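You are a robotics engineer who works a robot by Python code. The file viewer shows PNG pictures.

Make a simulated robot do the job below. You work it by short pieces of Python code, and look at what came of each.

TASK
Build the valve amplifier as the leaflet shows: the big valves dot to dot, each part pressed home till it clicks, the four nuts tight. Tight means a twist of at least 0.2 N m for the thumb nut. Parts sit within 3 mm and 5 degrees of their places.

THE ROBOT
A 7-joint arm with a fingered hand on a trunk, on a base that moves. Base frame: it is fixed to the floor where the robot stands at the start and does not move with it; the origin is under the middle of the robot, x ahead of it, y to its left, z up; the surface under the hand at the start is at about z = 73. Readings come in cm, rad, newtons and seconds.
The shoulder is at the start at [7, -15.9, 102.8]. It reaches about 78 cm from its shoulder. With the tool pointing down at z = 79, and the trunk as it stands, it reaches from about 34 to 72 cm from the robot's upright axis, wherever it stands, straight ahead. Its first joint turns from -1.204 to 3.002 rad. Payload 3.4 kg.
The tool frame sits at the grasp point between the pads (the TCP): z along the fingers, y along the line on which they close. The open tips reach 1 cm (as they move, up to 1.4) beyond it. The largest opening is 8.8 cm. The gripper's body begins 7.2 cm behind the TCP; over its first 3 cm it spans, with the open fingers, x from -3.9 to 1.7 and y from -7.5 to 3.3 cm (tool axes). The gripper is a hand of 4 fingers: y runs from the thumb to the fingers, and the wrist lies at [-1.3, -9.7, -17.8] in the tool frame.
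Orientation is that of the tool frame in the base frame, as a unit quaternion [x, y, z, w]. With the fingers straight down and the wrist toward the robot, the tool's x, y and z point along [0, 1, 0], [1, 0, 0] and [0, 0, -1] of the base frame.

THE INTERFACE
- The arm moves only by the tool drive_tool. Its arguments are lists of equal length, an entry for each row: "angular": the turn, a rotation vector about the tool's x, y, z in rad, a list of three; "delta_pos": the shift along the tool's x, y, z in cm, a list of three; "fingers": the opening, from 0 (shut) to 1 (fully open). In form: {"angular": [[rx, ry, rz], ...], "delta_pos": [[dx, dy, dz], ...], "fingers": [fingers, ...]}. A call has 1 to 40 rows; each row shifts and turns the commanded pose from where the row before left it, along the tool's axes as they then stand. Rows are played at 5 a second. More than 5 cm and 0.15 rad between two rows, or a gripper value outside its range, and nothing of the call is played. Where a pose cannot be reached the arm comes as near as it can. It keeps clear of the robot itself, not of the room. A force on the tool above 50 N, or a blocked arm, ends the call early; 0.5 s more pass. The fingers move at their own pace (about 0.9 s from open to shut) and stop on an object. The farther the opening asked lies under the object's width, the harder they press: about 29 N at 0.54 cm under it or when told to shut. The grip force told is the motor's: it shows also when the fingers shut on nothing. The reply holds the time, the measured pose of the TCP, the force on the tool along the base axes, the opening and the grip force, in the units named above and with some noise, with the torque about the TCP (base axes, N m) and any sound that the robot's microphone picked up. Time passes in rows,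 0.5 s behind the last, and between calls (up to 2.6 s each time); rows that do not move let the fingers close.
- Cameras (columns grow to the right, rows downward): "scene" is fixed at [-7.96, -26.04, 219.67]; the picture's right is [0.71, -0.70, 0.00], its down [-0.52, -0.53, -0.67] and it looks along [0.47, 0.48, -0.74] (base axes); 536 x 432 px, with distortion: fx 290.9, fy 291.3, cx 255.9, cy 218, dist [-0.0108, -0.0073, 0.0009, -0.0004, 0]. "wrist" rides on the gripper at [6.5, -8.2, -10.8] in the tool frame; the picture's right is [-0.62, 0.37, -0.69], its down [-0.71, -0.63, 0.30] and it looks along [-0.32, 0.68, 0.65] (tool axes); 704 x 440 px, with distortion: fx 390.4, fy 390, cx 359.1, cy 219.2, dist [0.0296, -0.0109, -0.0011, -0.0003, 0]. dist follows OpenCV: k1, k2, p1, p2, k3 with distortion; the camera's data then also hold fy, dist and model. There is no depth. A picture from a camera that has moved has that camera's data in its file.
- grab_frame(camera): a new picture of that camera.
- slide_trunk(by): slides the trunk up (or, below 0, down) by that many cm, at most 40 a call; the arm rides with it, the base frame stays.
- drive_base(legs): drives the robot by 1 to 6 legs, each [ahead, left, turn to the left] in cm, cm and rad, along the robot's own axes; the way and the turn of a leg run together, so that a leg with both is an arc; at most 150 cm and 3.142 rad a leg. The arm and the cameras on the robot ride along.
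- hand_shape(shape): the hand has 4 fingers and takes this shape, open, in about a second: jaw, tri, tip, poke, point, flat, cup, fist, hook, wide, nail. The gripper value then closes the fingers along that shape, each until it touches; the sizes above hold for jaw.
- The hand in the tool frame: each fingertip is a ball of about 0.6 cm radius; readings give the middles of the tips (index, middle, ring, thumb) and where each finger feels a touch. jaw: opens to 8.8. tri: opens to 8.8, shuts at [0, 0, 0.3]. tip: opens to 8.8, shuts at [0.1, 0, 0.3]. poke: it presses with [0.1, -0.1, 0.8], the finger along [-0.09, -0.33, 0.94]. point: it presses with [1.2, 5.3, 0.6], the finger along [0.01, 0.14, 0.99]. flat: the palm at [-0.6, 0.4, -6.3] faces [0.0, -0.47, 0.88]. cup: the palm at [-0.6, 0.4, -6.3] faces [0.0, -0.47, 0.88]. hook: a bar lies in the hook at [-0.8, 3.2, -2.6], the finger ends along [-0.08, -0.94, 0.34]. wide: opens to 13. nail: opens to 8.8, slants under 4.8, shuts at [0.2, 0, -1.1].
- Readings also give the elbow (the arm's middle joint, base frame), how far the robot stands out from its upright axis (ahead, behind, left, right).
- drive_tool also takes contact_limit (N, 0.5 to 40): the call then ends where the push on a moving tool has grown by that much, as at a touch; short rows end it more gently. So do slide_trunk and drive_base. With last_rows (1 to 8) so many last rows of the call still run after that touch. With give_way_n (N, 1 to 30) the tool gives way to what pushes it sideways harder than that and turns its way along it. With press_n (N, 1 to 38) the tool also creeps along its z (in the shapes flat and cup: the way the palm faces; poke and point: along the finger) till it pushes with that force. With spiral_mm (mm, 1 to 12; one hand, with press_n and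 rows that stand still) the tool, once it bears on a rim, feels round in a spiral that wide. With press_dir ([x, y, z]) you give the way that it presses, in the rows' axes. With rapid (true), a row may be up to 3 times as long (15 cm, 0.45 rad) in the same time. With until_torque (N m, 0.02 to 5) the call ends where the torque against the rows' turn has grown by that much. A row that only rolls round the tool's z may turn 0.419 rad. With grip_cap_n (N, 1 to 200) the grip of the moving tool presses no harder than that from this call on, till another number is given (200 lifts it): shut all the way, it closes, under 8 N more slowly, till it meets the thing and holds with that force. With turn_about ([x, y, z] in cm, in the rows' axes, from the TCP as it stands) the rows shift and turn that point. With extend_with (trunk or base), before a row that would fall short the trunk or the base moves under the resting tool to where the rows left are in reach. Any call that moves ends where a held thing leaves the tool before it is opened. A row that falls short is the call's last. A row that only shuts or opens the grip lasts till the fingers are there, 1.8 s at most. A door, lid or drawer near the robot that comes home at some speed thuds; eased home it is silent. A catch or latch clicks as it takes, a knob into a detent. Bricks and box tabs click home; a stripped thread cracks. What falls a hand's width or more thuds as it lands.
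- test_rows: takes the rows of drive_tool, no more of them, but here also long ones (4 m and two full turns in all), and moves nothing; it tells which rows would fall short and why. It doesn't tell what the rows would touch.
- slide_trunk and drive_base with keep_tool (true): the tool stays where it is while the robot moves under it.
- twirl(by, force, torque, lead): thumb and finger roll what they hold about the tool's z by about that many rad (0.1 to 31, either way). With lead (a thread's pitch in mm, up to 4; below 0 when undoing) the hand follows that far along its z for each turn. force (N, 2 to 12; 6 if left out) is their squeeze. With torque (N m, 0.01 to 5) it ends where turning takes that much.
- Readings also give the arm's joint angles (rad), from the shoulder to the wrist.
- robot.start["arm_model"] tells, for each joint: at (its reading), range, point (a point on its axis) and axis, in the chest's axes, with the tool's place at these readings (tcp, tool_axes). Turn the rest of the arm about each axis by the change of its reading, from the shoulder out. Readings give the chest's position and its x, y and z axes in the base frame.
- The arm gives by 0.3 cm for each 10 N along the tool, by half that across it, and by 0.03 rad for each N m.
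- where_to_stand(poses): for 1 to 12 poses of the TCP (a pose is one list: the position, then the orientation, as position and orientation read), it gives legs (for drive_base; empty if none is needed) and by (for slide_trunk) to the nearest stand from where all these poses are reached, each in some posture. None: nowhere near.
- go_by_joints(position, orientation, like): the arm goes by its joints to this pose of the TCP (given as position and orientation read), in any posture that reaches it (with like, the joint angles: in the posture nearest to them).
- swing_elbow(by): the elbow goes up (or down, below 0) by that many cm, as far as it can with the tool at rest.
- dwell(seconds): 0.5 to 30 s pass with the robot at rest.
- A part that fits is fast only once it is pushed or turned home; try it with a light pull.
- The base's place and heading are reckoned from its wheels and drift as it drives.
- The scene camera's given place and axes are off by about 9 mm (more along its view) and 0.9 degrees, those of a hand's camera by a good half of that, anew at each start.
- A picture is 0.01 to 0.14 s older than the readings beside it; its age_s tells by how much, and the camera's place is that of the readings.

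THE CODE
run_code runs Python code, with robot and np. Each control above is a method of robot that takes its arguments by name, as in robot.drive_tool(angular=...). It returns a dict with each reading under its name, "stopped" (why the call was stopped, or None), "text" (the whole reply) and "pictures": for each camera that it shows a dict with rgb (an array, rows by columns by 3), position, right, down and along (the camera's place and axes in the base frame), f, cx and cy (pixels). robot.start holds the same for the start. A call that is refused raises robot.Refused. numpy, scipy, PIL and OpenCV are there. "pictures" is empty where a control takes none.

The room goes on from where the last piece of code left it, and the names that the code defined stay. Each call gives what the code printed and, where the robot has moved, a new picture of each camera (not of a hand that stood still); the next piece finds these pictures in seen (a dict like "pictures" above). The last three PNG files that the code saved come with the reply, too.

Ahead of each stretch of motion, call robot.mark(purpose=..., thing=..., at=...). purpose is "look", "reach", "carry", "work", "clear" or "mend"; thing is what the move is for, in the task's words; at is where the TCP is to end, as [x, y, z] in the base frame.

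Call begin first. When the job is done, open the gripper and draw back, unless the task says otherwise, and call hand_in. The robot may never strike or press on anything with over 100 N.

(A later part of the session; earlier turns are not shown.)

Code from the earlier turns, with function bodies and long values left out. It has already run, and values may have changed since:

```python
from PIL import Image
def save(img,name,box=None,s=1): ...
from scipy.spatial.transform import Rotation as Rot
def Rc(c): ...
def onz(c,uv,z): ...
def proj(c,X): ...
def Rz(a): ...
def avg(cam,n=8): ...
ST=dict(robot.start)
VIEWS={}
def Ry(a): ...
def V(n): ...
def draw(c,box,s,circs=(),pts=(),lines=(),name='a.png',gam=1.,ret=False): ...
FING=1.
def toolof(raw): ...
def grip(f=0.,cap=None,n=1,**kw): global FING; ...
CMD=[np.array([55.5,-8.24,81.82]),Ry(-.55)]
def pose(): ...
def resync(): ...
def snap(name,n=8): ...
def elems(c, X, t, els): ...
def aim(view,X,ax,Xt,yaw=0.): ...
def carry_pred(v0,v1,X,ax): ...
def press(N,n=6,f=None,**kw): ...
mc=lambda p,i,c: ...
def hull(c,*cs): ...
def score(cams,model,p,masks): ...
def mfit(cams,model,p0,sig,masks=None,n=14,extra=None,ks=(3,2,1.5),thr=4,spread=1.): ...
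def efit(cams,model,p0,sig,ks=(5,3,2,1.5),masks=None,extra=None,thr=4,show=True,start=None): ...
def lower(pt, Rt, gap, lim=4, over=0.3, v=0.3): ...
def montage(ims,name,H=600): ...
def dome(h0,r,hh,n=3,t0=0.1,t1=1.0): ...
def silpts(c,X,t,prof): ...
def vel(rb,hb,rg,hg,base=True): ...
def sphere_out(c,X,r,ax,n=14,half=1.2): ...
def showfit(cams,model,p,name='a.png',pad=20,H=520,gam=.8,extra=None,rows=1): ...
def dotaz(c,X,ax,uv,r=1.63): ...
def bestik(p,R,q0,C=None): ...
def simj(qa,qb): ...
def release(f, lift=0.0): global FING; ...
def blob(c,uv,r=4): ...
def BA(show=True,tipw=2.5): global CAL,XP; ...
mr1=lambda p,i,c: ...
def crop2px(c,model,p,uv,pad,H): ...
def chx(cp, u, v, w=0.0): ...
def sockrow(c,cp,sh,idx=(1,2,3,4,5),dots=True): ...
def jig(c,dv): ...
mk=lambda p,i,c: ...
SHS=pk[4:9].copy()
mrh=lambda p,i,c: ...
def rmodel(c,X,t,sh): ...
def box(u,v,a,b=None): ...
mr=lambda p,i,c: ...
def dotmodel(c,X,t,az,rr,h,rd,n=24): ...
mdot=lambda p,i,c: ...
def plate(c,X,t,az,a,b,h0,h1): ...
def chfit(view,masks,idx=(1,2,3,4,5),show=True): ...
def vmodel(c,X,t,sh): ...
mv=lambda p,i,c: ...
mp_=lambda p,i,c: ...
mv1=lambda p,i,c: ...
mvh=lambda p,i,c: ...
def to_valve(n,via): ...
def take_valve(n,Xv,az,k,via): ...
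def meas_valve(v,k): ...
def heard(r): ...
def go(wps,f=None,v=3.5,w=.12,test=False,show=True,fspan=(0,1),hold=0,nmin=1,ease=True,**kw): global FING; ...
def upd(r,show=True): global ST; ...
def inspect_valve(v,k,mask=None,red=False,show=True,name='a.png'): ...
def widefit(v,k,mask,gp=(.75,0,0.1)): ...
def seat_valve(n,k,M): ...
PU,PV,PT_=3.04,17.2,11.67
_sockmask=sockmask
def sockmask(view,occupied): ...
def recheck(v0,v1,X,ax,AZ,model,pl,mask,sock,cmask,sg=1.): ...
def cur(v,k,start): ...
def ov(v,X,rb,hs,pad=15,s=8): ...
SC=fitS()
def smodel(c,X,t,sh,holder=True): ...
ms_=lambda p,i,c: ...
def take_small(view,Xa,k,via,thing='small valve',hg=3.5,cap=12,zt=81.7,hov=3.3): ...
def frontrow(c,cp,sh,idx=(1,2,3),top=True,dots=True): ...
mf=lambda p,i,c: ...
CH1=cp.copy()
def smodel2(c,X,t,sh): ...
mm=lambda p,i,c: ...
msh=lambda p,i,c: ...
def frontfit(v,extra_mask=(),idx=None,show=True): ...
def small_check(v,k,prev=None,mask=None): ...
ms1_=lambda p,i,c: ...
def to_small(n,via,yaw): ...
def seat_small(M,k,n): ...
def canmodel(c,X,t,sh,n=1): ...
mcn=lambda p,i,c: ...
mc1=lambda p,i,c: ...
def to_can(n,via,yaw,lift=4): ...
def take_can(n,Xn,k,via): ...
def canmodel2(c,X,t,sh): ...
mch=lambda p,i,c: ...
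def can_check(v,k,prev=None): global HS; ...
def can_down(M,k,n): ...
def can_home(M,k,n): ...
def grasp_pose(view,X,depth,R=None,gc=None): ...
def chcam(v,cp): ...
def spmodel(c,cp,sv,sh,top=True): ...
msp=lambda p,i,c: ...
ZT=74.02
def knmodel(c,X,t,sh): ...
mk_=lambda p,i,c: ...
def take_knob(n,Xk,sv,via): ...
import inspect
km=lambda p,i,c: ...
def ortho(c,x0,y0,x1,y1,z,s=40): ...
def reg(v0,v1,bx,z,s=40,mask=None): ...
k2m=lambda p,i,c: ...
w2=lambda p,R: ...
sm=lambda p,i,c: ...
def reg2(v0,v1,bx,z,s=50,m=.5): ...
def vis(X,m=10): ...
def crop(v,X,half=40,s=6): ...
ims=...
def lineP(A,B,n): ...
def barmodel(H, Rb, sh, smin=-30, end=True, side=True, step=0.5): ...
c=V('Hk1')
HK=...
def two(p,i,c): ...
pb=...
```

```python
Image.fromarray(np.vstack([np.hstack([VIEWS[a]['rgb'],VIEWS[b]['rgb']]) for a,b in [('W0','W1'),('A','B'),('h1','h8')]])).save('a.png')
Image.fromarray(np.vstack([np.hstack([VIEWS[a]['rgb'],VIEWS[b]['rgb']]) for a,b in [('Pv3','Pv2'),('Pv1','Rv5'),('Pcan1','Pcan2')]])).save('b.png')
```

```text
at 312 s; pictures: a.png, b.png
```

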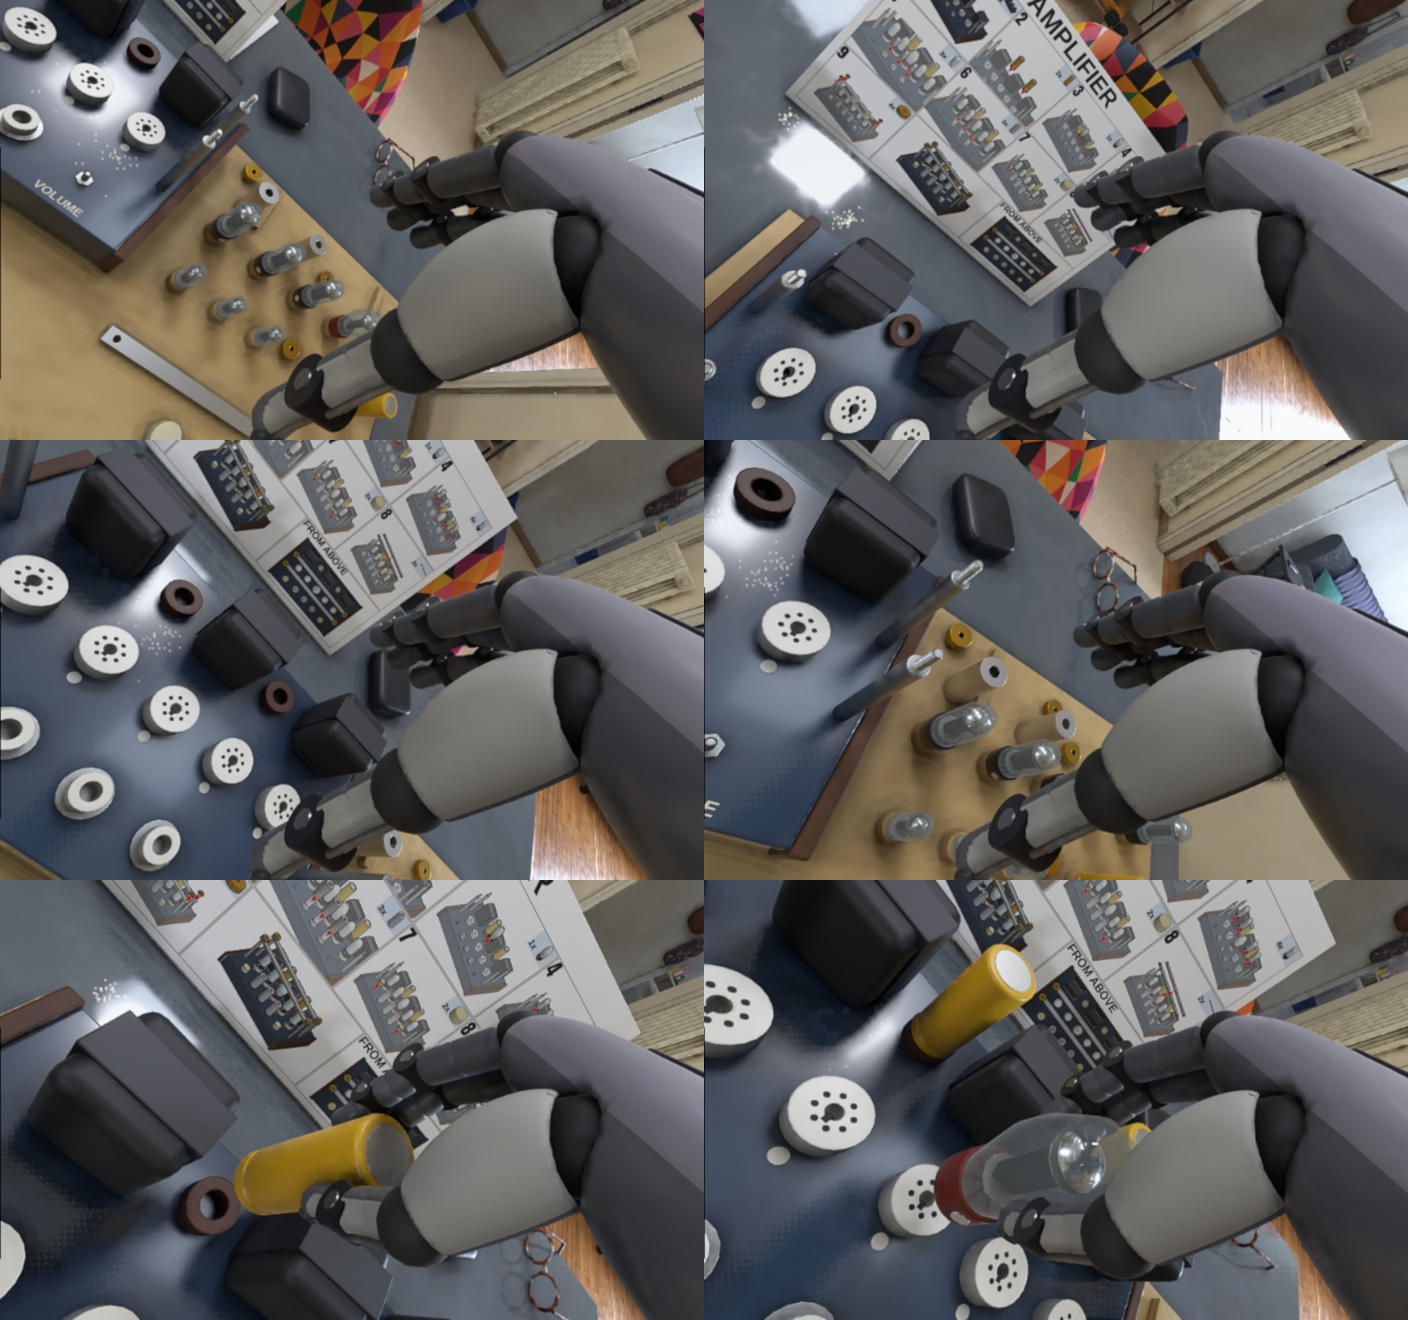

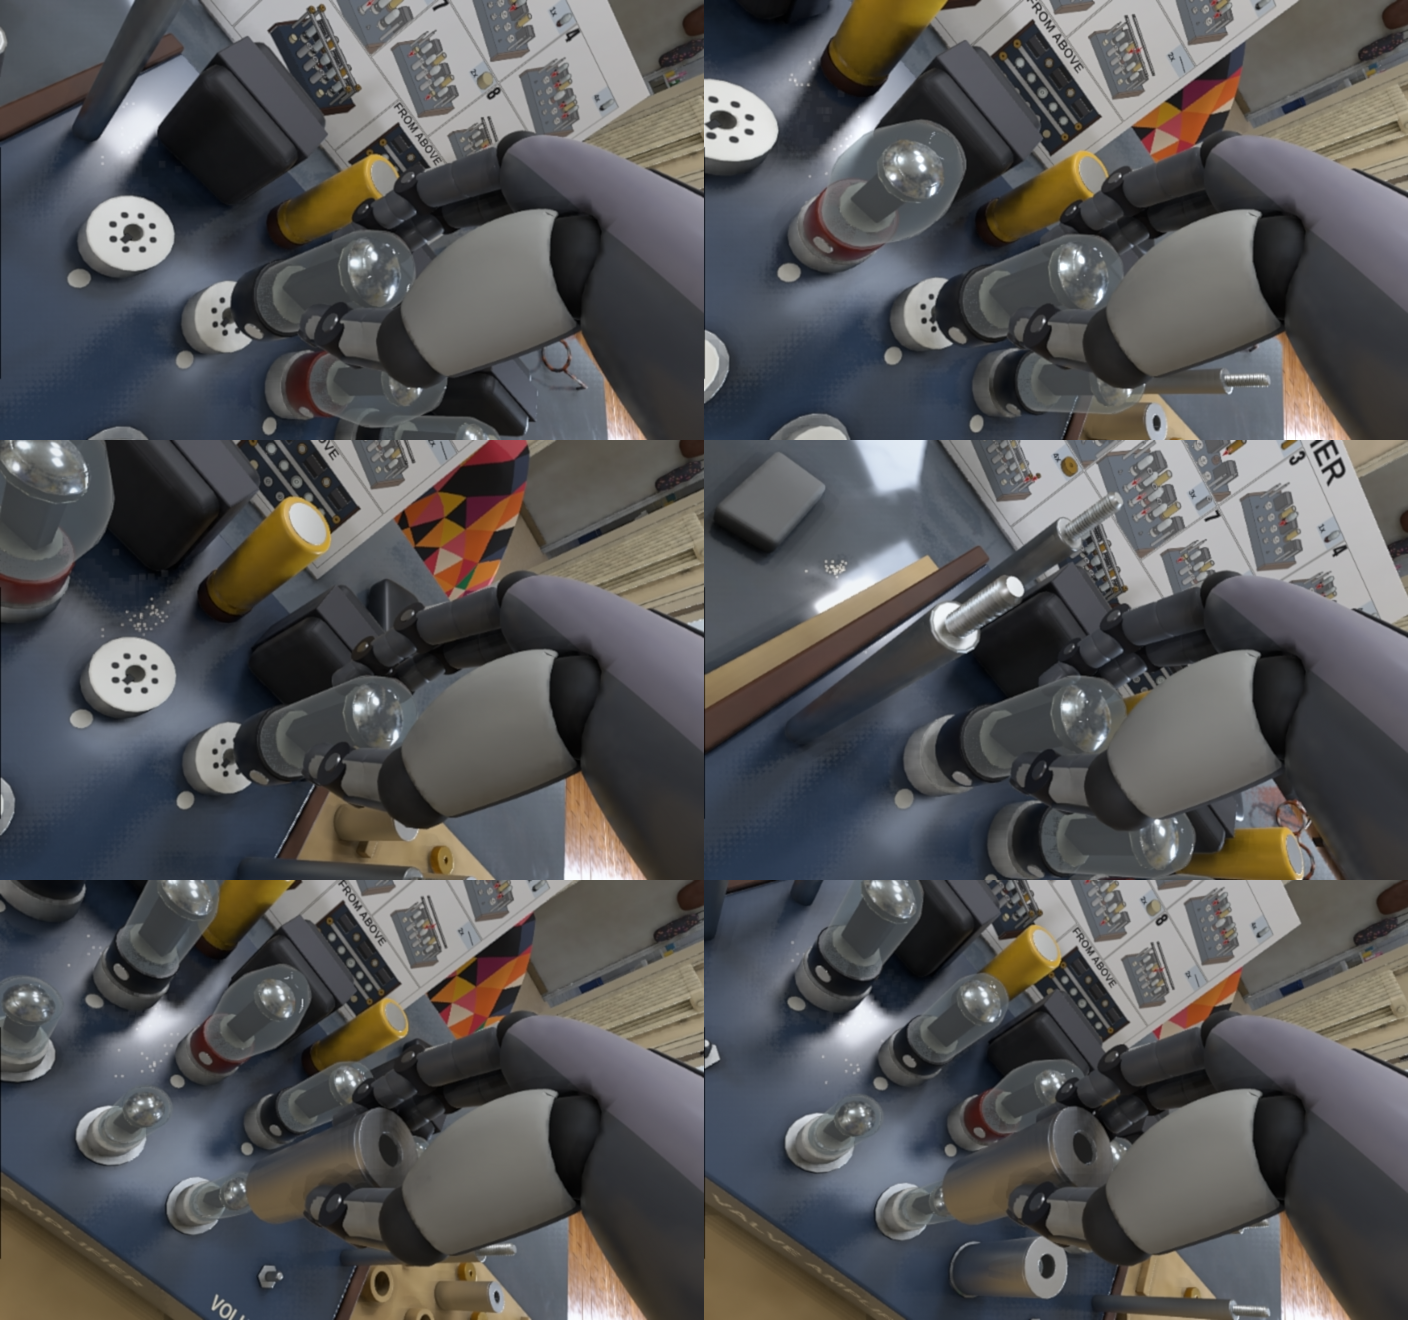

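```python
def CR(p): return Rz(p[3])@Rot.from_rotvec([p[4],p[5],0]).as_matrix()
def incham(c,p):
    R=CR(p).T;o=dict(c);o['position']=R@(c['position']-p[:3]);o['right'],o['down'],o['along']=(R@Rc(c)).T;return o
def postel(cc,u,v,sh,parts):
    ws,wt,rp,rs,rt=sh;els=[]
    if 't' in parts: els+=[('c',wt,rt,'full',12),('s',ws+.5,rs,wt-.3,rs,6),('c',ws,rp,(-1.9,1.9),14),('c',ws,rs,(-1.1,1.1),5),('s',ws-3,rp,ws-.3,rp,6)]
    if 'b' in parts: els+=[('s',-1.2,rp,3,rp,6),('c',-1.59,rp,(-1.1,1.1),6)]
    return elems(cc,np.array([u,v,0.]),(0,0),els)
BV={'W0':dict(s=[3,4,5],d=[],p=[('f',-1,'tb'),('b',-1,'t')]),
    'B':dict(s=[5],d=[5],p=[('f',-1,'tb'),('b',-1,'tb')]),
    'W1':dict(s=[1,2],d=[1,2],p=[('b',1,'tb')]),
    'Pv5':dict(s=[1],d=[1,2],p=[('f',1,'tb'),('b',1,'tb')]),
    'Rv5':dict(s=[],d=[1],p=[('f',1,'tb'),('b',1,'t')]),
    'Pv3':dict(s=[1],d=[1,2,3],p=[('b',1,'b')]),
    'Pv2':dict(s=[],d=[3,4,5],p=[('b',-1,'t')]),
    'Pcan2':dict(s=[],d=[1,2,3],p=[('f',-1,'t')])}
BK=list(BV);cams=[V(k) for k in BK]
def bm(p,i,c):
    g=p[:9];cp=p[9+6*i:15+6*i];cc=incham(c,cp);L=[];b=BV[BK[i]]
    for k in b['s']: L.append(elems(cc,np.array([0,(3-k)*SHS[0],0]),(0,0),[('c',0,SHS[1],'full',30)]))
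    for k in b['d']: L.append(elems(cc,np.array([SHS[2],(3-k)*SHS[0],SHS[3]]),(0,0),[('c',0,SHS[4],'full',12)]))
    for w,sv,parts in b['p']: L.append(postel(cc,g[0] if w=='f' else g[1],g[2] if sv>0 else -g[3],g[4:9],parts))
    R=CR(cp);return cp[:3]+np.concatenate([l[0] for l in L])@R.T,np.concatenate([l[1] for l in L])@R.T
g0=[-3.26,2.83,17.18,17.18,9.95,11.67,.58,.26,.18]
# per-view start
st=[]
for i,k in enumerate(BK):
    f=lambda q,j,c,i=i:bm(np.r_[g0,np.zeros(6*i),q,np.zeros(6*(len(BK)-i-1))],i,c)
    print(k,end=' ');st.append(mfit([cams[i]],f,np.r_[CH1,0,0],[.15,.15,.15,.005,.003,.003],n=5,ks=(4,3,2,1.5)))
pB=efit(cams,bm,np.r_[g0,np.tile(np.r_[CH1,0,0],len(BK))],np.r_[[.3,.3,.3,.3,.3,.3,.1,.1,.1],np.tile([.2,.2,.15,.006,.003,.003],len(BK))],start=np.r_[g0,np.concatenate(st)],ks=(2,1.5,1.5),show=False)
print(np.round(pB[:9],3).tolist());print(np.round(pB[9:].reshape(-1,6),3).tolist())
showfit(cams[:4],bm,pB,'a.png',H=600,rows=2)
```

```text
W0 scores [6.8 6.8 6.8 6.8 6.8]
fit [59.704, 39.674, 81.861, 0.085, -0.002, -0.001] sd [0.019, 0.01, 0.028, 0.001, 0.001, 0.001] n [217] med px 0.34
B scores [6.3  6.3  6.3  6.3  6.18]
fit [59.598, 39.665, 81.922, 0.095, -0.001, -0.001] sd [0.016, 0.005, 0.024, 0.001, 0.001, 0.001] n [172] med px 0.29
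W1 scores [6.95 6.95 6.95 6.95 6.95]
fit [59.588, 39.698, 82.165, 0.088, 0.002, 0.005] sd [0.015, 0.008, 0.036, 0.001, 0.001, 0.001] n [146] med px 0.13
Pv5 scores [5.93 5.93 5.93 5.93 5.93]
fit [59.591, 39.678, 81.988, 0.088, 0.0, -0.001] sd [0.01, 0.004, 0.011, 0.001, 0.0, 0.001] n [173] med px 0.31
Rv5 scores [5.65 5.62 5.61 5.53 5.48]
fit [59.601, 39.802, 81.913, 0.091, 0.003, -0.001] sd [0.013, 0.005, 0.01, 0.001, 0.0, 0.001] n [121] med px 0.47
Pv3 scores [7.31 7.31 7.31 7.31 7.31]
fit [59.514, 39.684, 81.857, 0.084, -0.002, 0.002] sd [0.011, 0.004, 0.018, 0.001, 0.002, 0.002] n [83] med px 0.2
Pv2 scores [6.39 6.38 6.38 6.38 6.37]
fit [59.538, 39.732, 81.765, 0.09, -0.001, 0.006] sd [0.011, 0.006, 0.024, 0.001, 0.002, 0.001] n [81] med px 0.36
Pcan2 scores [6.5  6.47 6.47 6.47 6.47]
fit [59.64, 39.768, 81.766, 0.089, 0.002, 0.0] sd [0.01, 0.008, 0.016, 0.001, 0.001, 0.002] n [71] med px 0.13
[-3.223, 2.958, 17.19, 17.164, 9.785, 11.62, 0.585, 0.282, 0.202]
[[59.686, 39.661, 81.89, 0.086, -0.001, 0.001], [59.679, 39.654, 81.951, 0.088, 0.002, 0.001], [59.606, 39.678, 82.075, 0.089, 0.002, 0.002], [59.618, 39.657, 81.915, 0.089, 0.001, 0.001], [59.604, 39.786, 81.908, 0.09, 0.003, 0.002], [59.513, 39.694, 81.89, 0.086, 0.0, 0.0], [59.528, 39.721, 81.822, 0.087, 0.001, 0.001], [59.612, 39.763, 81.809, 0.088, 0.001, -0.0]]
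at 312 s; pictures: a.png
```

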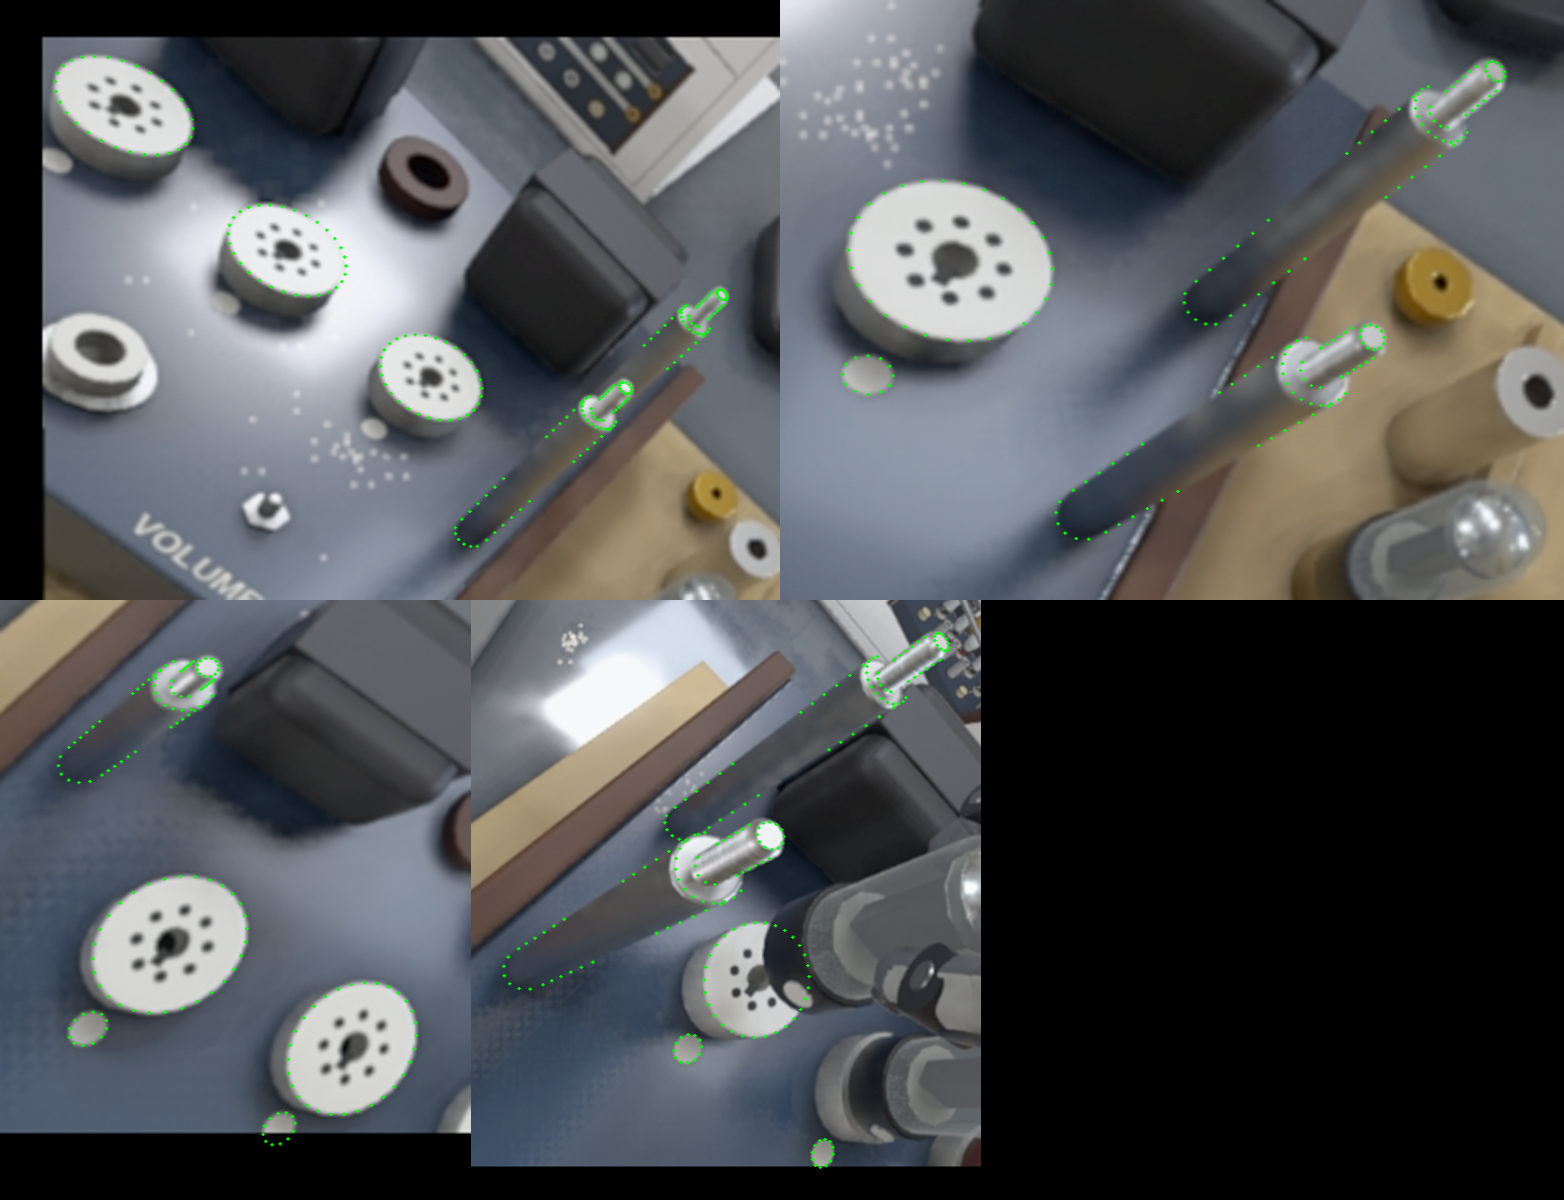

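```python
PG=pB[:9].copy();BSH=np.array([1.57,1.08,.365,1.17])
B2=np.array([45.33,13.74,75.1]);B2c=B2+Rz(.059)@[0,-17.18,0];B1=np.array([34.66,12.83,75.1]);B1c=B1+Rz(.125)@[0,-17.18,0];print(B2c,B1c)
p,R=pose();p=p+[0,0,.5]
wp=[(p+[0,0,2.5],R),((52.3,26.6,90.5),Ry(.35)),((50.5,22,95),Ry(.36)),((50,12,92),Ry(.42)),((47.6,2.5,85),Ry(.45)),((46.5,-.3,81.5),Ry(.45))]
g_=[(np.r_[B2c[:2],78.],Ry(.059)),(np.r_[B2c[:2],75.],Ry(.059))]
ok=go(wp+g_,test=True);print(ok)
if ok:
    robot.mark(purpose='clear',thing='second knob',at=(p+[0,0,8]).tolist())
    release(.46,lift=.5)
    robot.mark(purpose='reach',thing='bar',at=[B2c[0],B2c[1],75.])
    go(wp,f=.42,v=3.6,fspan=(.5,.9),hold=1);snap('Hb2')
```

```text
[46.34 -3.41 75.1 ] [36.8  -4.22 75.1 ]
True
t=313.0 p=[53.02, 26.62, 81.98] F=[0.1, -0.4, 0.1] T=[-0.01, 0.0, 0.04] w=4.03 g=0.0
t=316.5 p=[46.58, -0.23, 81.55] F=[0.6, -0.4, 0.4] T=[-0.02, 0.0, -0.03] w=3.79 g=0.0
   err [0.08 0.07 0.05] [ 0.35 -0.09  0.05] q [2.48, 2.168, 0.833, 2.269, -1.754, -1.281, -0.211]
at 316 s; pictures: scene, wrist
```

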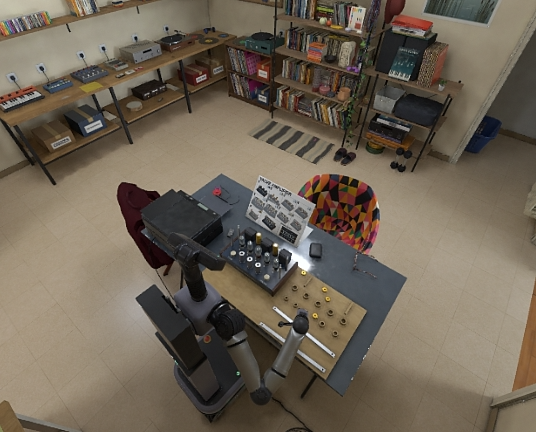

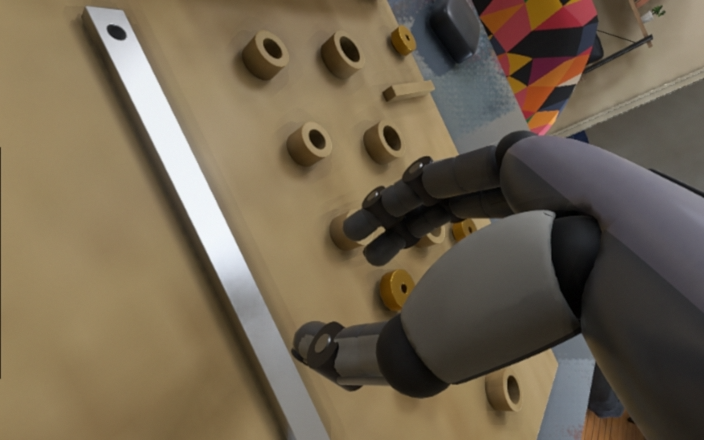

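```python
c=V('Hb2')
HM2=[np.array([[340,215],[370,183],[420,153],[500,130],[704,100],[704,440],[400,440],[330,392],[286,355],[292,325],[315,316],[380,318],[410,290],[410,262],[365,270]],float)]
b1m=lambda p,i,c:barmodel(p[:3],Rz(p[3]),BSH,smin=-24)
q=mfit([c],b1m,np.r_[B2,.059],[.2,.2,.15,.01],masks=[HM2],n=6,ks=(4,3,2,1.5))
b2m=lambda p,i,c:barmodel(np.r_[p[:2],ZT+p[4]],Rz(p[2]),p[3:7],smin=-24)
q_=efit([c],b2m,np.r_[q[:2],q[3],BSH],[.2,.2,.02,.2,.2,.1,.2],masks=[HM2],ks=(2,1.5))
draw(c,(60,0,400,440),2.5,[b1m(q,0,c)[0]],name='a.png')
print(q[:3]+Rz(q[3])@[0,-17.18,0])
```

```text
scores [6.05 6.05 6.05 6.05 6.05 6.05]
fit [45.51, 13.593, 75.311, 0.056] sd [0.021, 0.03, 0.039, 0.0] n [158] med px 0.37
fit [45.55, 13.649, 0.057, 1.569, 1.213, 0.361, 1.146] sd [0.006, 0.01, 0.0, 0.006, 0.009, 0.005, 0.011] n [159] med px 0.05
[46.48 -3.56 75.31]
at 316 s; pictures: a.png
```

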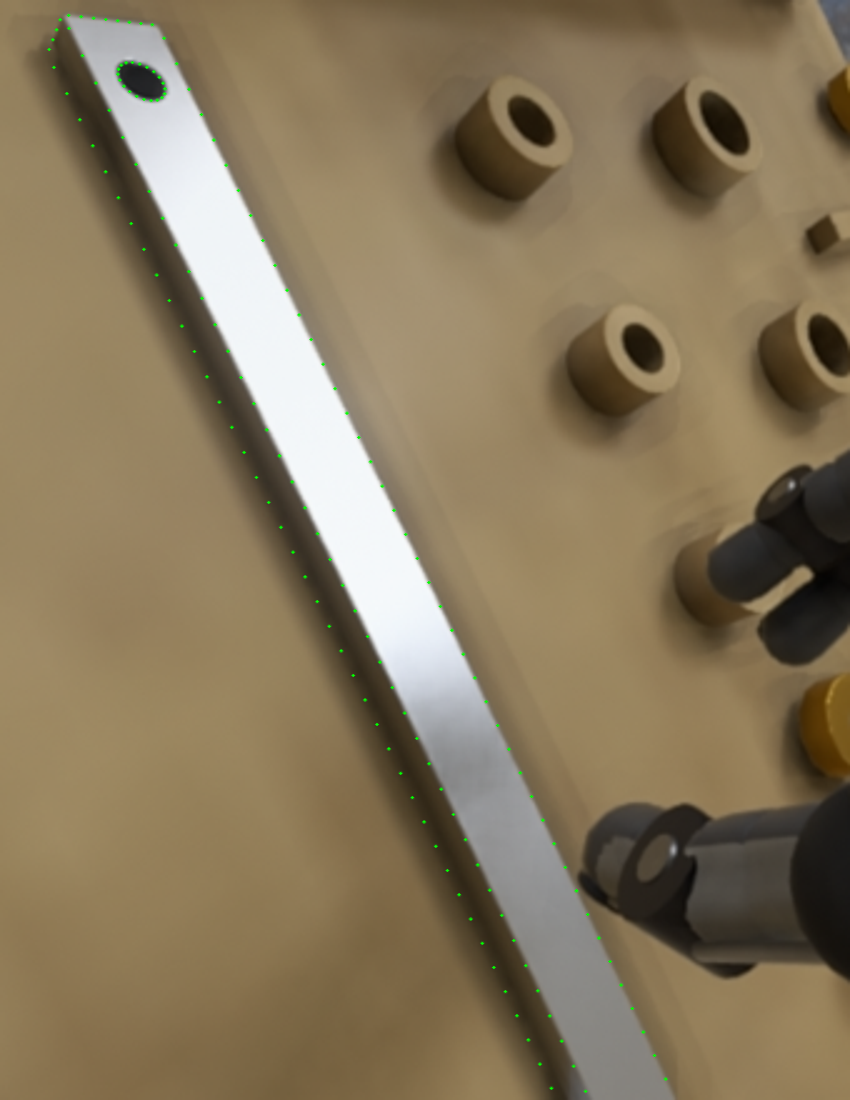

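```python
BSH=np.array([1.57,1.21,.362,1.15])
C2=np.r_[q_[:2],ZT+1.08]+Rz(q_[2])@[0,-17.18,0]
pt,Rt=grasp_pose('Hb2',C2,0,R=Ry(q_[2]),gc=np.array([0,-.1]));print(pt)
go([(pt+[0,.2,2.6],Rt),(pt+[0,0,.7],Rt),(pt,Rt)],v=1.5,w=.11,hold=1);snap('ob2')
c=V('ob2');q=mfit([c],b1m,np.r_[q_[:2],ZT+1.21,q_[2]],[.2,.01,.2,.01],masks=[HM2],n=4,ks=(4,3,2,1.5))
tp,tR=toolof(VIEWS['ob2']);cc=q[:3]+Rz(q[3])@[0,-17.18,0];print(tR.T@(cc-tp),ST['fingertips'])
```

```text
[46.56 -3.37 74.97]
t=318.3 p=[46.66, -3.38, 75.06] F=[0.9, -0.4, 5.1] T=[-0.04, 0.05, -0.03] w=3.8 g=0.0
   > touch: [[1.07, 2.58, 0.98], [-1.09, 2.39, 1.0], -, [0.29, -2.9, 1.07]]
   err [ 0.1  -0.01  0.09] [ 0.09 -0.24  0.07] q [2.421, 2.292, 0.702, 2.262, -2.145, -1.134, 0.112]
scores [3.14 3.11 3.1  2.92]
fit [45.4, 13.649, 75.246, 0.058] sd [0.019, 0.007, 0.025, 0.001] n [74] med px 0.27
[-0.14 -0.32 -0.09] [[0.69, 2.54, 0.4], [-0.81, 2.45, 0.21], [-2.04, -0.64, -4.76], [0.0, -2.46, 0.17]]
at 318 s; pictures: scene, wrist
```

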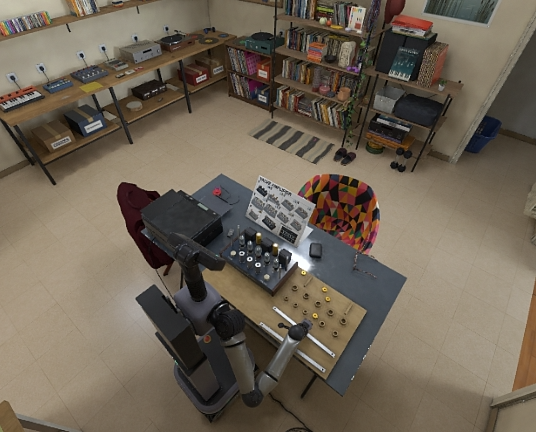

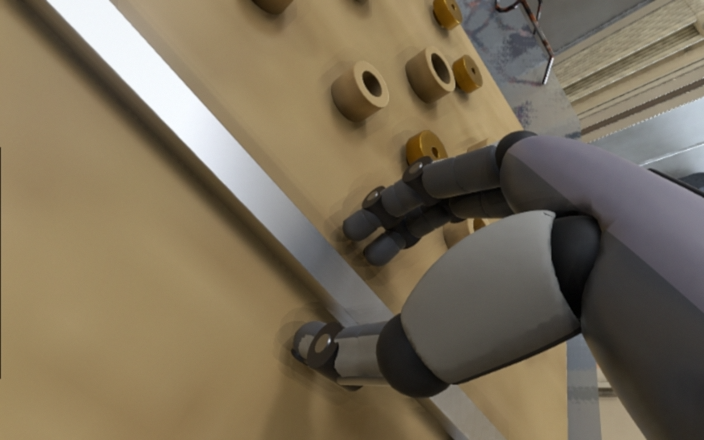

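```python
r=robot.drive_tool(angular=[[0,0,0]]*2,delta_pos=[[0,-.2,-.38],[0,0,0]],fingers=[FING,0],grip_cap_n=200)
FING=0;p,R=pose();CMD[0]=p+R@[0,-.2,-.38];upd(r);print(r['fingertips']);snap('gb2')
```

```text
t=319.3 p=[46.46, -3.4, 75.39] F=[0.7, -0.6, 0.8] T=[-0.01, 0.04, 0.0] w=1.76 g=0.2
   > touch: [[0.79, 0.77, 0.4], -, -, -]
[[0.75, 1.33, 0.41], [-0.83, 1.41, 0.29], [-2.04, -0.64, -4.76], [0.03, -1.75, 0.17]]
at 319 s; pictures: scene, wrist
```

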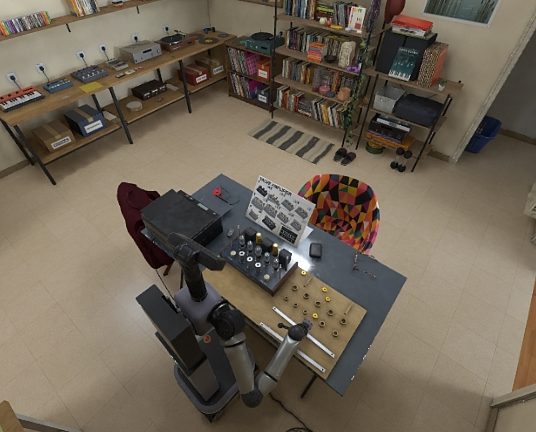

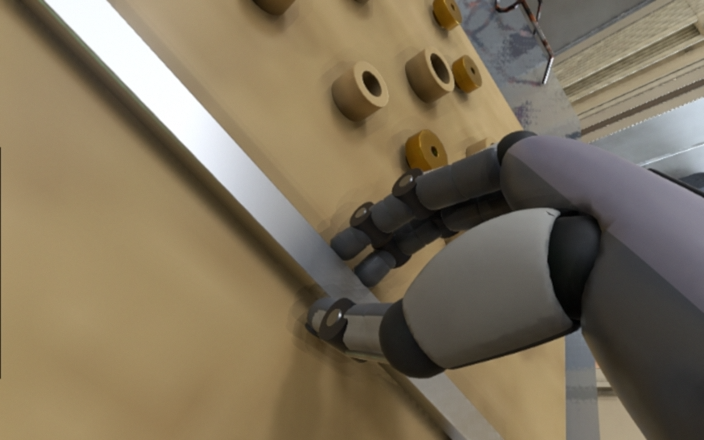

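```python
r=grip(0);snap('gb2');c=V('gb2');save(c['rgb'],'a.png',(260,170,460,380),5);print(r['text'])
```

```text
t=320.4 p=[46.56, -3.42, 75.7] F=[1.9, -2.1, 7.4] T=[0.06, -0.09, -0.12] w=0.61 g=29.2
   > mean force: [1.08, -0.8, 3.72]
   > touch: [[0.86, 0.5, 0.74], [-0.41, 0.46, 0.82], -, [-0.26, -1.0, 0.69]]
   tips [[0.68, 0.56, 0.18], [-0.73, 0.84, 0.33], [-2.1, -0.66, -5.23], [0.14, -0.81, 0.07]]
clock: 320.4
position: [46.56, -3.42, 75.7]
orientation: [0.687, 0.727, 0.004, 0.003]
contact_force: [1.9, -2.1, 7.4]
mean force: [1.08, -0.8, 3.72]
wrist_torque: [0.06, -0.09, -0.12]
width: 0.61
grasp_force: 29.2
shape: tri
fingertips: [[0.68, 0.56, 0.18], [-0.73, 0.84, 0.33], [-2.1, -0.66, -5.23], [0.14, -0.81, 0.07]]
touch: [[0.86, 0.5, 0.74], [-0.41, 0.46, 0.82], -, [-0.26, -1.0, 0.69]]
joint angles: [2.414, 2.297, 0.723, 2.274, -2.136, -1.145, 0.113]
elbow: [7.89, -7.24, 88.17]
joints allow a turn about the tool's z of: [1.222, -3.316]
trunk travel left (down, up): [-64.8, 19.2]
robot x, y, heading: [10.55, 30.85, 0.003]
stands out: [40.1, 25.1, 26.0, 45.1]
chest position: [10.53, 30.78, 102.53]
chest axes: [[1.0, 0.0062, 0.0007], [-0.0062, 1.0, 0.0011], [-0.0007, -0.0011, 1.0]]
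at 320 s; pictures: scene, wrist, a.png
```

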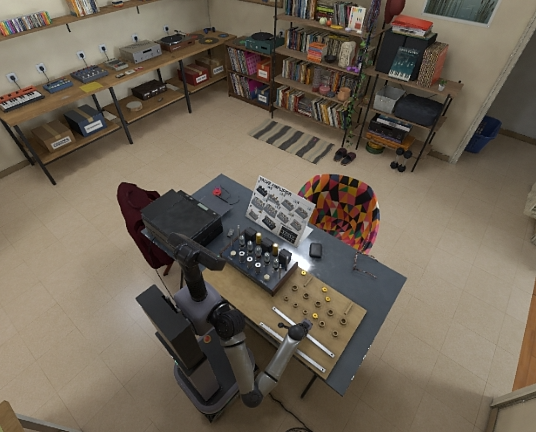

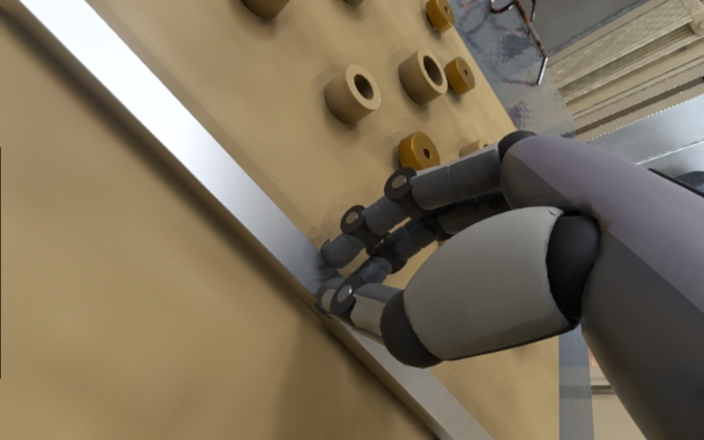

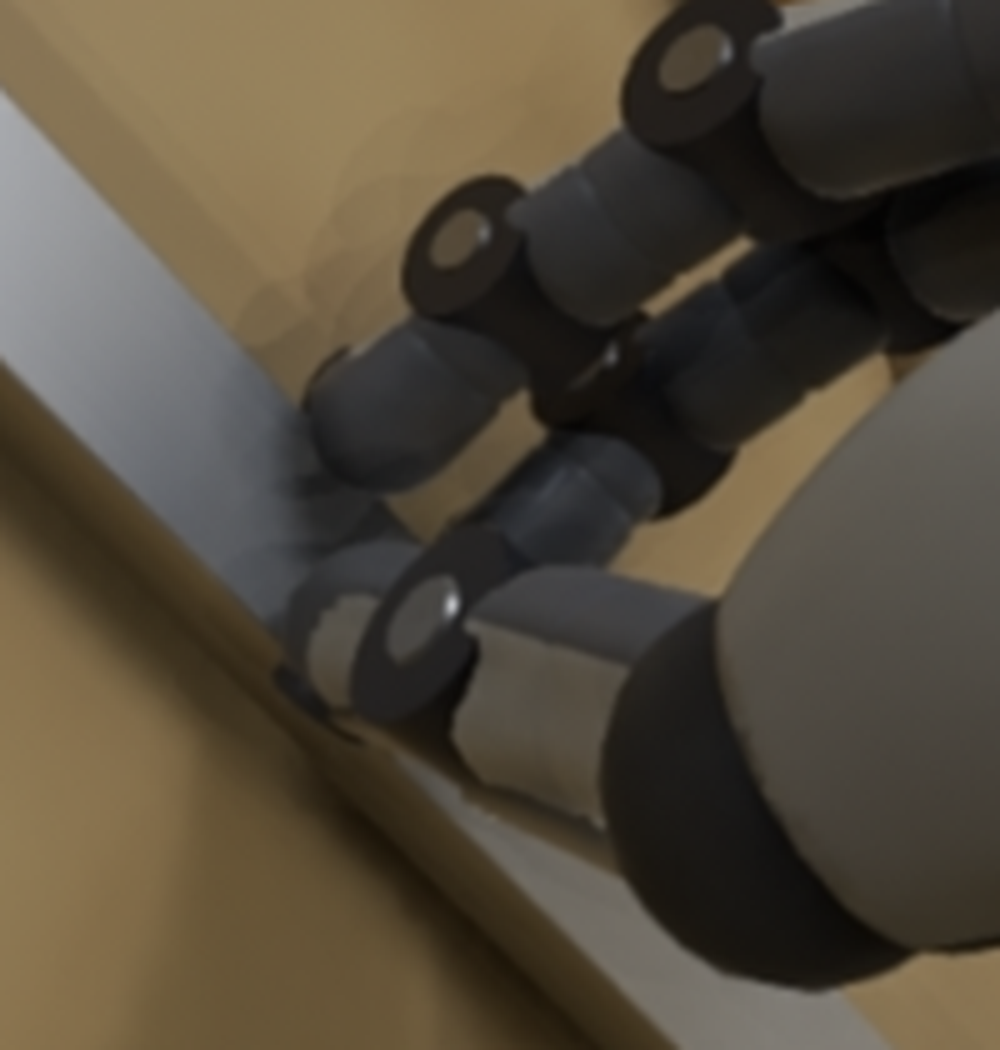

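```python
VIEWS['gb2x']=VIEWS['gb2']
def ringel(c,X,ro,ri,h):
    return elems(c,X,(0,0),[('c',0,ro,(1.2,2*np.pi-1.2),18),('c',0,ri,'full',16),('s',-h+.2,ro,-.2,ro,4),('c',-h,ro,(-1.2,1.2),8)])
for v,us in [('Hb2',[(269,47),(345,49),(315,138),(389,137),(403,287),(405,38)]),('ob2',[(371,83),(438,67),(434,150),(472,73)]),('gb2x',[(363,85),(432,70)])]:
    print(v,[onz(V(v),u,75.7)[:2].round(2).tolist() for u in us])
print(SC.keys(),SC['rgb'].shape)
s1=avg('scene',16)
a=Image.fromarray(SC['rgb']).crop((250,295,345,380)).resize((760,680),Image.BICUBIC);b=Image.fromarray(s1['rgb']).crop((250,295,345,380)).resize((760,680),Image.BICUBIC)
Image.fromarray(np.hstack([a,b])).save('a.png')
```

```text
Hb2 [[53.93, 13.5], [61.61, 14.1], [54.55, 7.48], [62.5, 6.81], [56.83, -3.46], [72.04, 16.21]]
ob2 [[55.1, 1.48], [63.13, -0.49], [56.68, -3.3], [68.09, -2.74]]
gb2x [[55.13, 1.55], [63.25, -0.56]]
dict_keys(['position', 'right', 'down', 'along', 'f', 'cx', 'cy', 'fy', 'dist', 'model', 'age_s', 'rgb']) (432, 536, 3)
at 320 s; pictures: a.png
```

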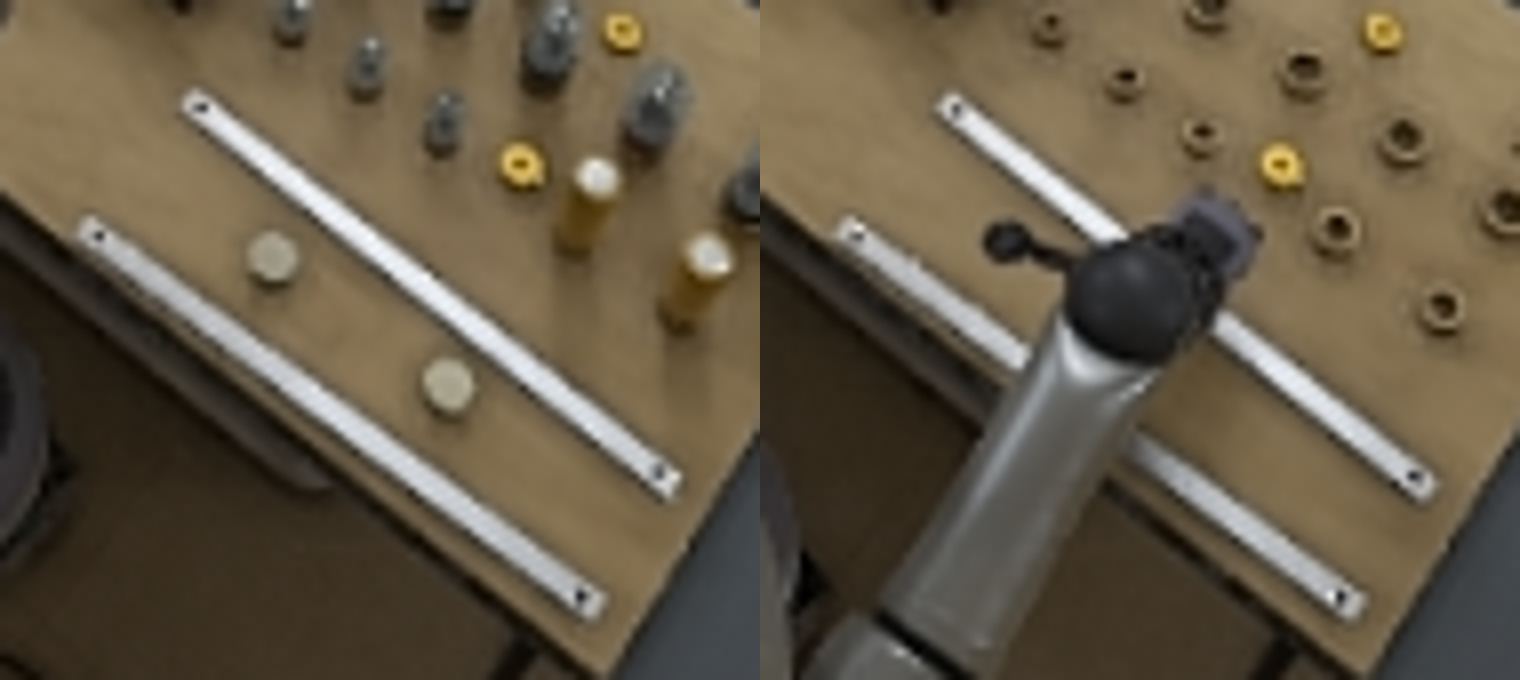

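```python
c=V('gb2x');HM3=[np.array([[310,250],[345,205],[400,165],[500,130],[704,100],[704,440],[470,440],[430,372],[380,350],[310,315]],float)]
q=mfit([c],b1m,np.r_[q_[:2]-[.25,0],ZT+1.21,q_[2]],[.2,.01,.15,.01],masks=[HM3],n=4,ks=(4,3,2,1.5))
tp,tR=toolof(VIEWS['gb2x']);cc=q[:3]+Rz(q[3])@[0,-17.18,0];off=tR.T@(cc-tp);print(off,cc,tp,pose()[0])
```

```text
scores [3.39 3.32 3.31 3.22]
fit [45.09, 13.649, 75.236, 0.058] sd [0.02, 0.007, 0.027, 0.0] n [88] med px 0.35
[-0.11 -0.5   0.39] [46.08 -3.5  75.24] [46.57 -3.37 75.63] [46.36 -3.38 75.35]
at 320 s; pictures: none, as the robot has not moved
```

```python
robot.mark(purpose='mend',thing='bar',at=[46.1,-3.4,75.])
release(.38)
pt=np.array([46.06,-3.42,74.97]);Rt=Ry(.058)
go([(pt+[0,0,.25],Rt),(pt,Rt)],v=.4,ease=False)
snap('ob2b')
c=V('ob2b');q=mfit([c],b1m,np.r_[45.09,q_[1],ZT+1.21,q_[2]],[.2,.01,.15,.01],masks=[HM2],n=4,ks=(4,3,2,1.5))
tp,tR=toolof(VIEWS['ob2b']);cc=q[:3]+Rz(q[3])@[0,-17.18,0];off=tR.T@(cc-tp);print(off,cc,tp,ST['fingertips'])
```

```text
t=322.6 p=[46.61, -3.44, 75.67] F=[0.4, 0.0, -0.3] T=[0.02, -0.02, 0.02] w=3.28 g=0.0
   > mean force: [0.23, 0.14, 0.85]
t=323.6 p=[46.01, -3.47, 75.17] F=[0.5, -2.4, 9.7] T=[0.07, -0.17, -0.04] w=3.35 g=0.0
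   > touch: [[0.93, 2.49, 1.08], -, -, [0.36, -2.72, 1.0]]
   err [-0.05 -0.05  0.2 ] [-0.    0.16  0.65] q [2.391, 2.3, 0.726, 2.272, -2.124, -1.134, 0.089]
scores [3.07 3.05 3.04 2.99]
fit [44.699, 13.649, 75.252, 0.056] sd [0.019, 0.007, 0.025, 0.001] n [73] med px 0.31
[-0.15 -0.41 -0.11] [45.66 -3.5  75.25] [46.05 -3.33 75.14] [[0.72, 2.38, 0.44], [-0.66, 2.15, 0.35], [-2.11, -0.62, -4.72], [0.02, -2.44, 0.3]]
at 324 s; pictures: scene, wrist
```

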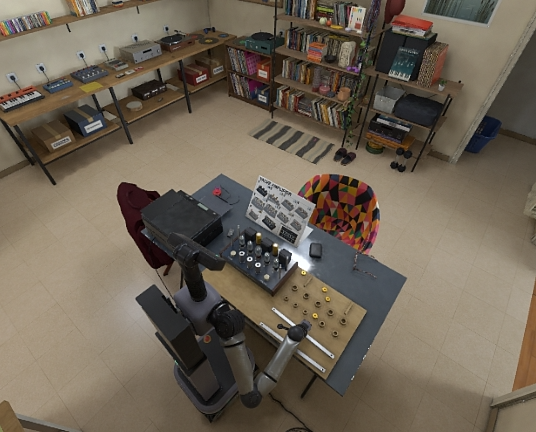

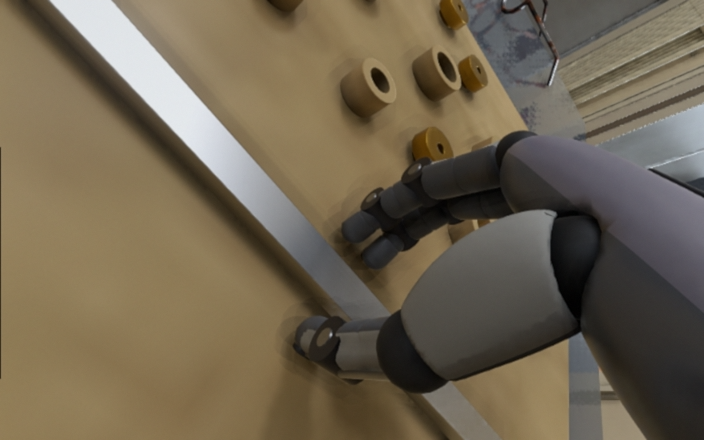

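```python
r=robot.drive_tool(angular=[[0,0,0]]*3,delta_pos=[[0,0,0]]*3,fingers=[0]*3,grip_cap_n=14,press_n=5)
FING=0;upd(r);resync();print(r['fingertips']);snap('gb2');save(VIEWS['gb2']['rgb'],'a.png',(260,170,460,380),4)
```

```text
t=324.9 p=[46.04, -3.27, 75.17] F=[3.6, -1.3, 6.4] T=[0.05, -0.16, -0.02] w=1.34 g=0.1
   > mean force: [3.18, -0.64, 7.43]
   > touch: [[0.69, 1.62, 1.11], -, -, -]
[[0.8, 1.47, 0.53], [-0.71, 1.18, 0.32], [-2.11, -0.62, -4.72], [-0.03, -1.66, 0.23]]
at 325 s; pictures: scene, wrist, a.png
```

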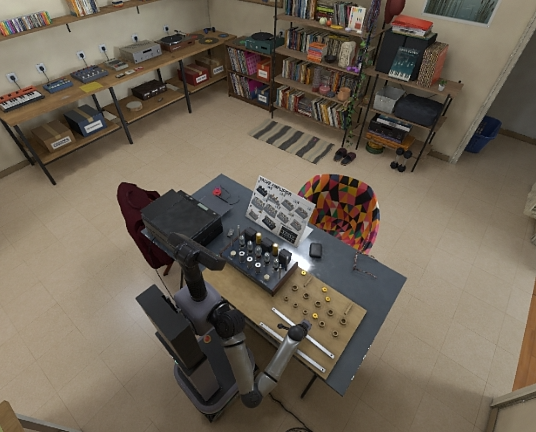

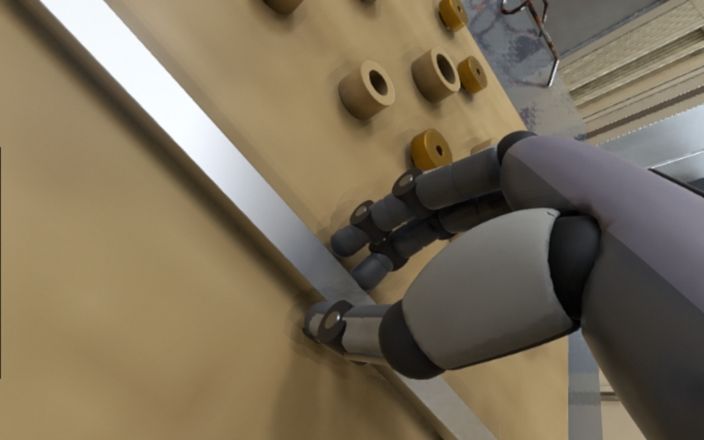

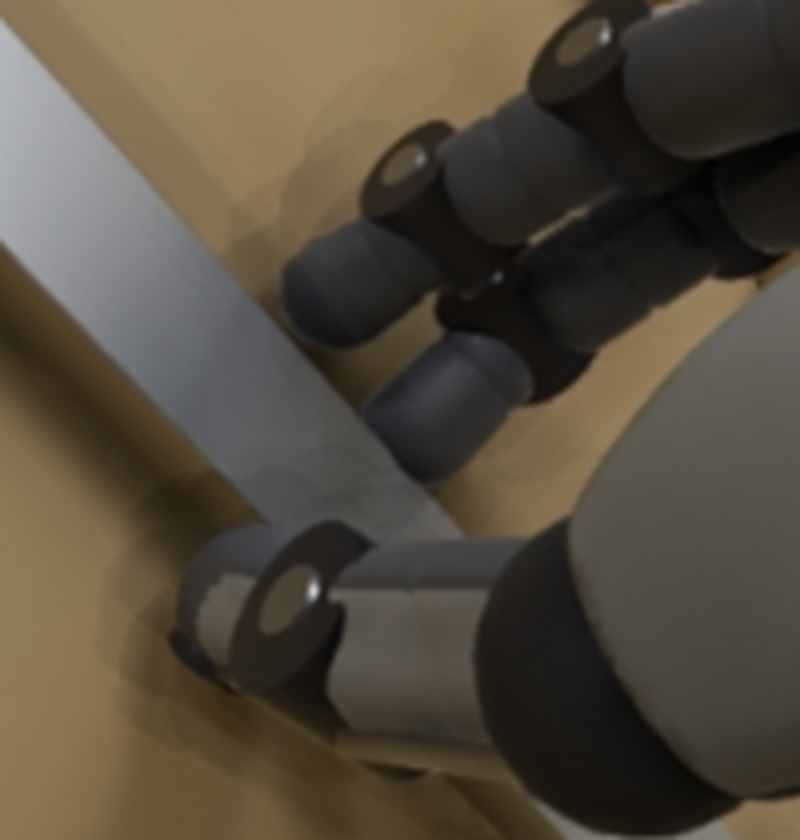

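```python
r=robot.drive_tool(angular=[[0,0,0]]*3,delta_pos=[[0,0,0]]*3,fingers=[0]*3,press_n=4)
upd(r);resync();print(r['fingertips']);snap('gb2');save(VIEWS['gb2']['rgb'],'a.png',(260,170,460,380),4)
```

```text
t=326.2 p=[46.02, -3.4, 75.24] F=[1.5, -0.6, 3.0] T=[-0.04, -0.06, -0.04] w=0.74 g=14.4
   > mean force: [2.63, 0.35, 4.44]
   > touch: [[0.67, 0.7, 0.7], [-0.71, 0.45, 0.29], -, [-0.02, -1.14, 0.34]]
[[0.68, 0.7, 0.4], [-0.68, 0.88, 0.32], [-2.12, -0.66, -5.24], [-0.06, -1.48, 0.36]]
at 326 s; pictures: scene, wrist, a.png
```

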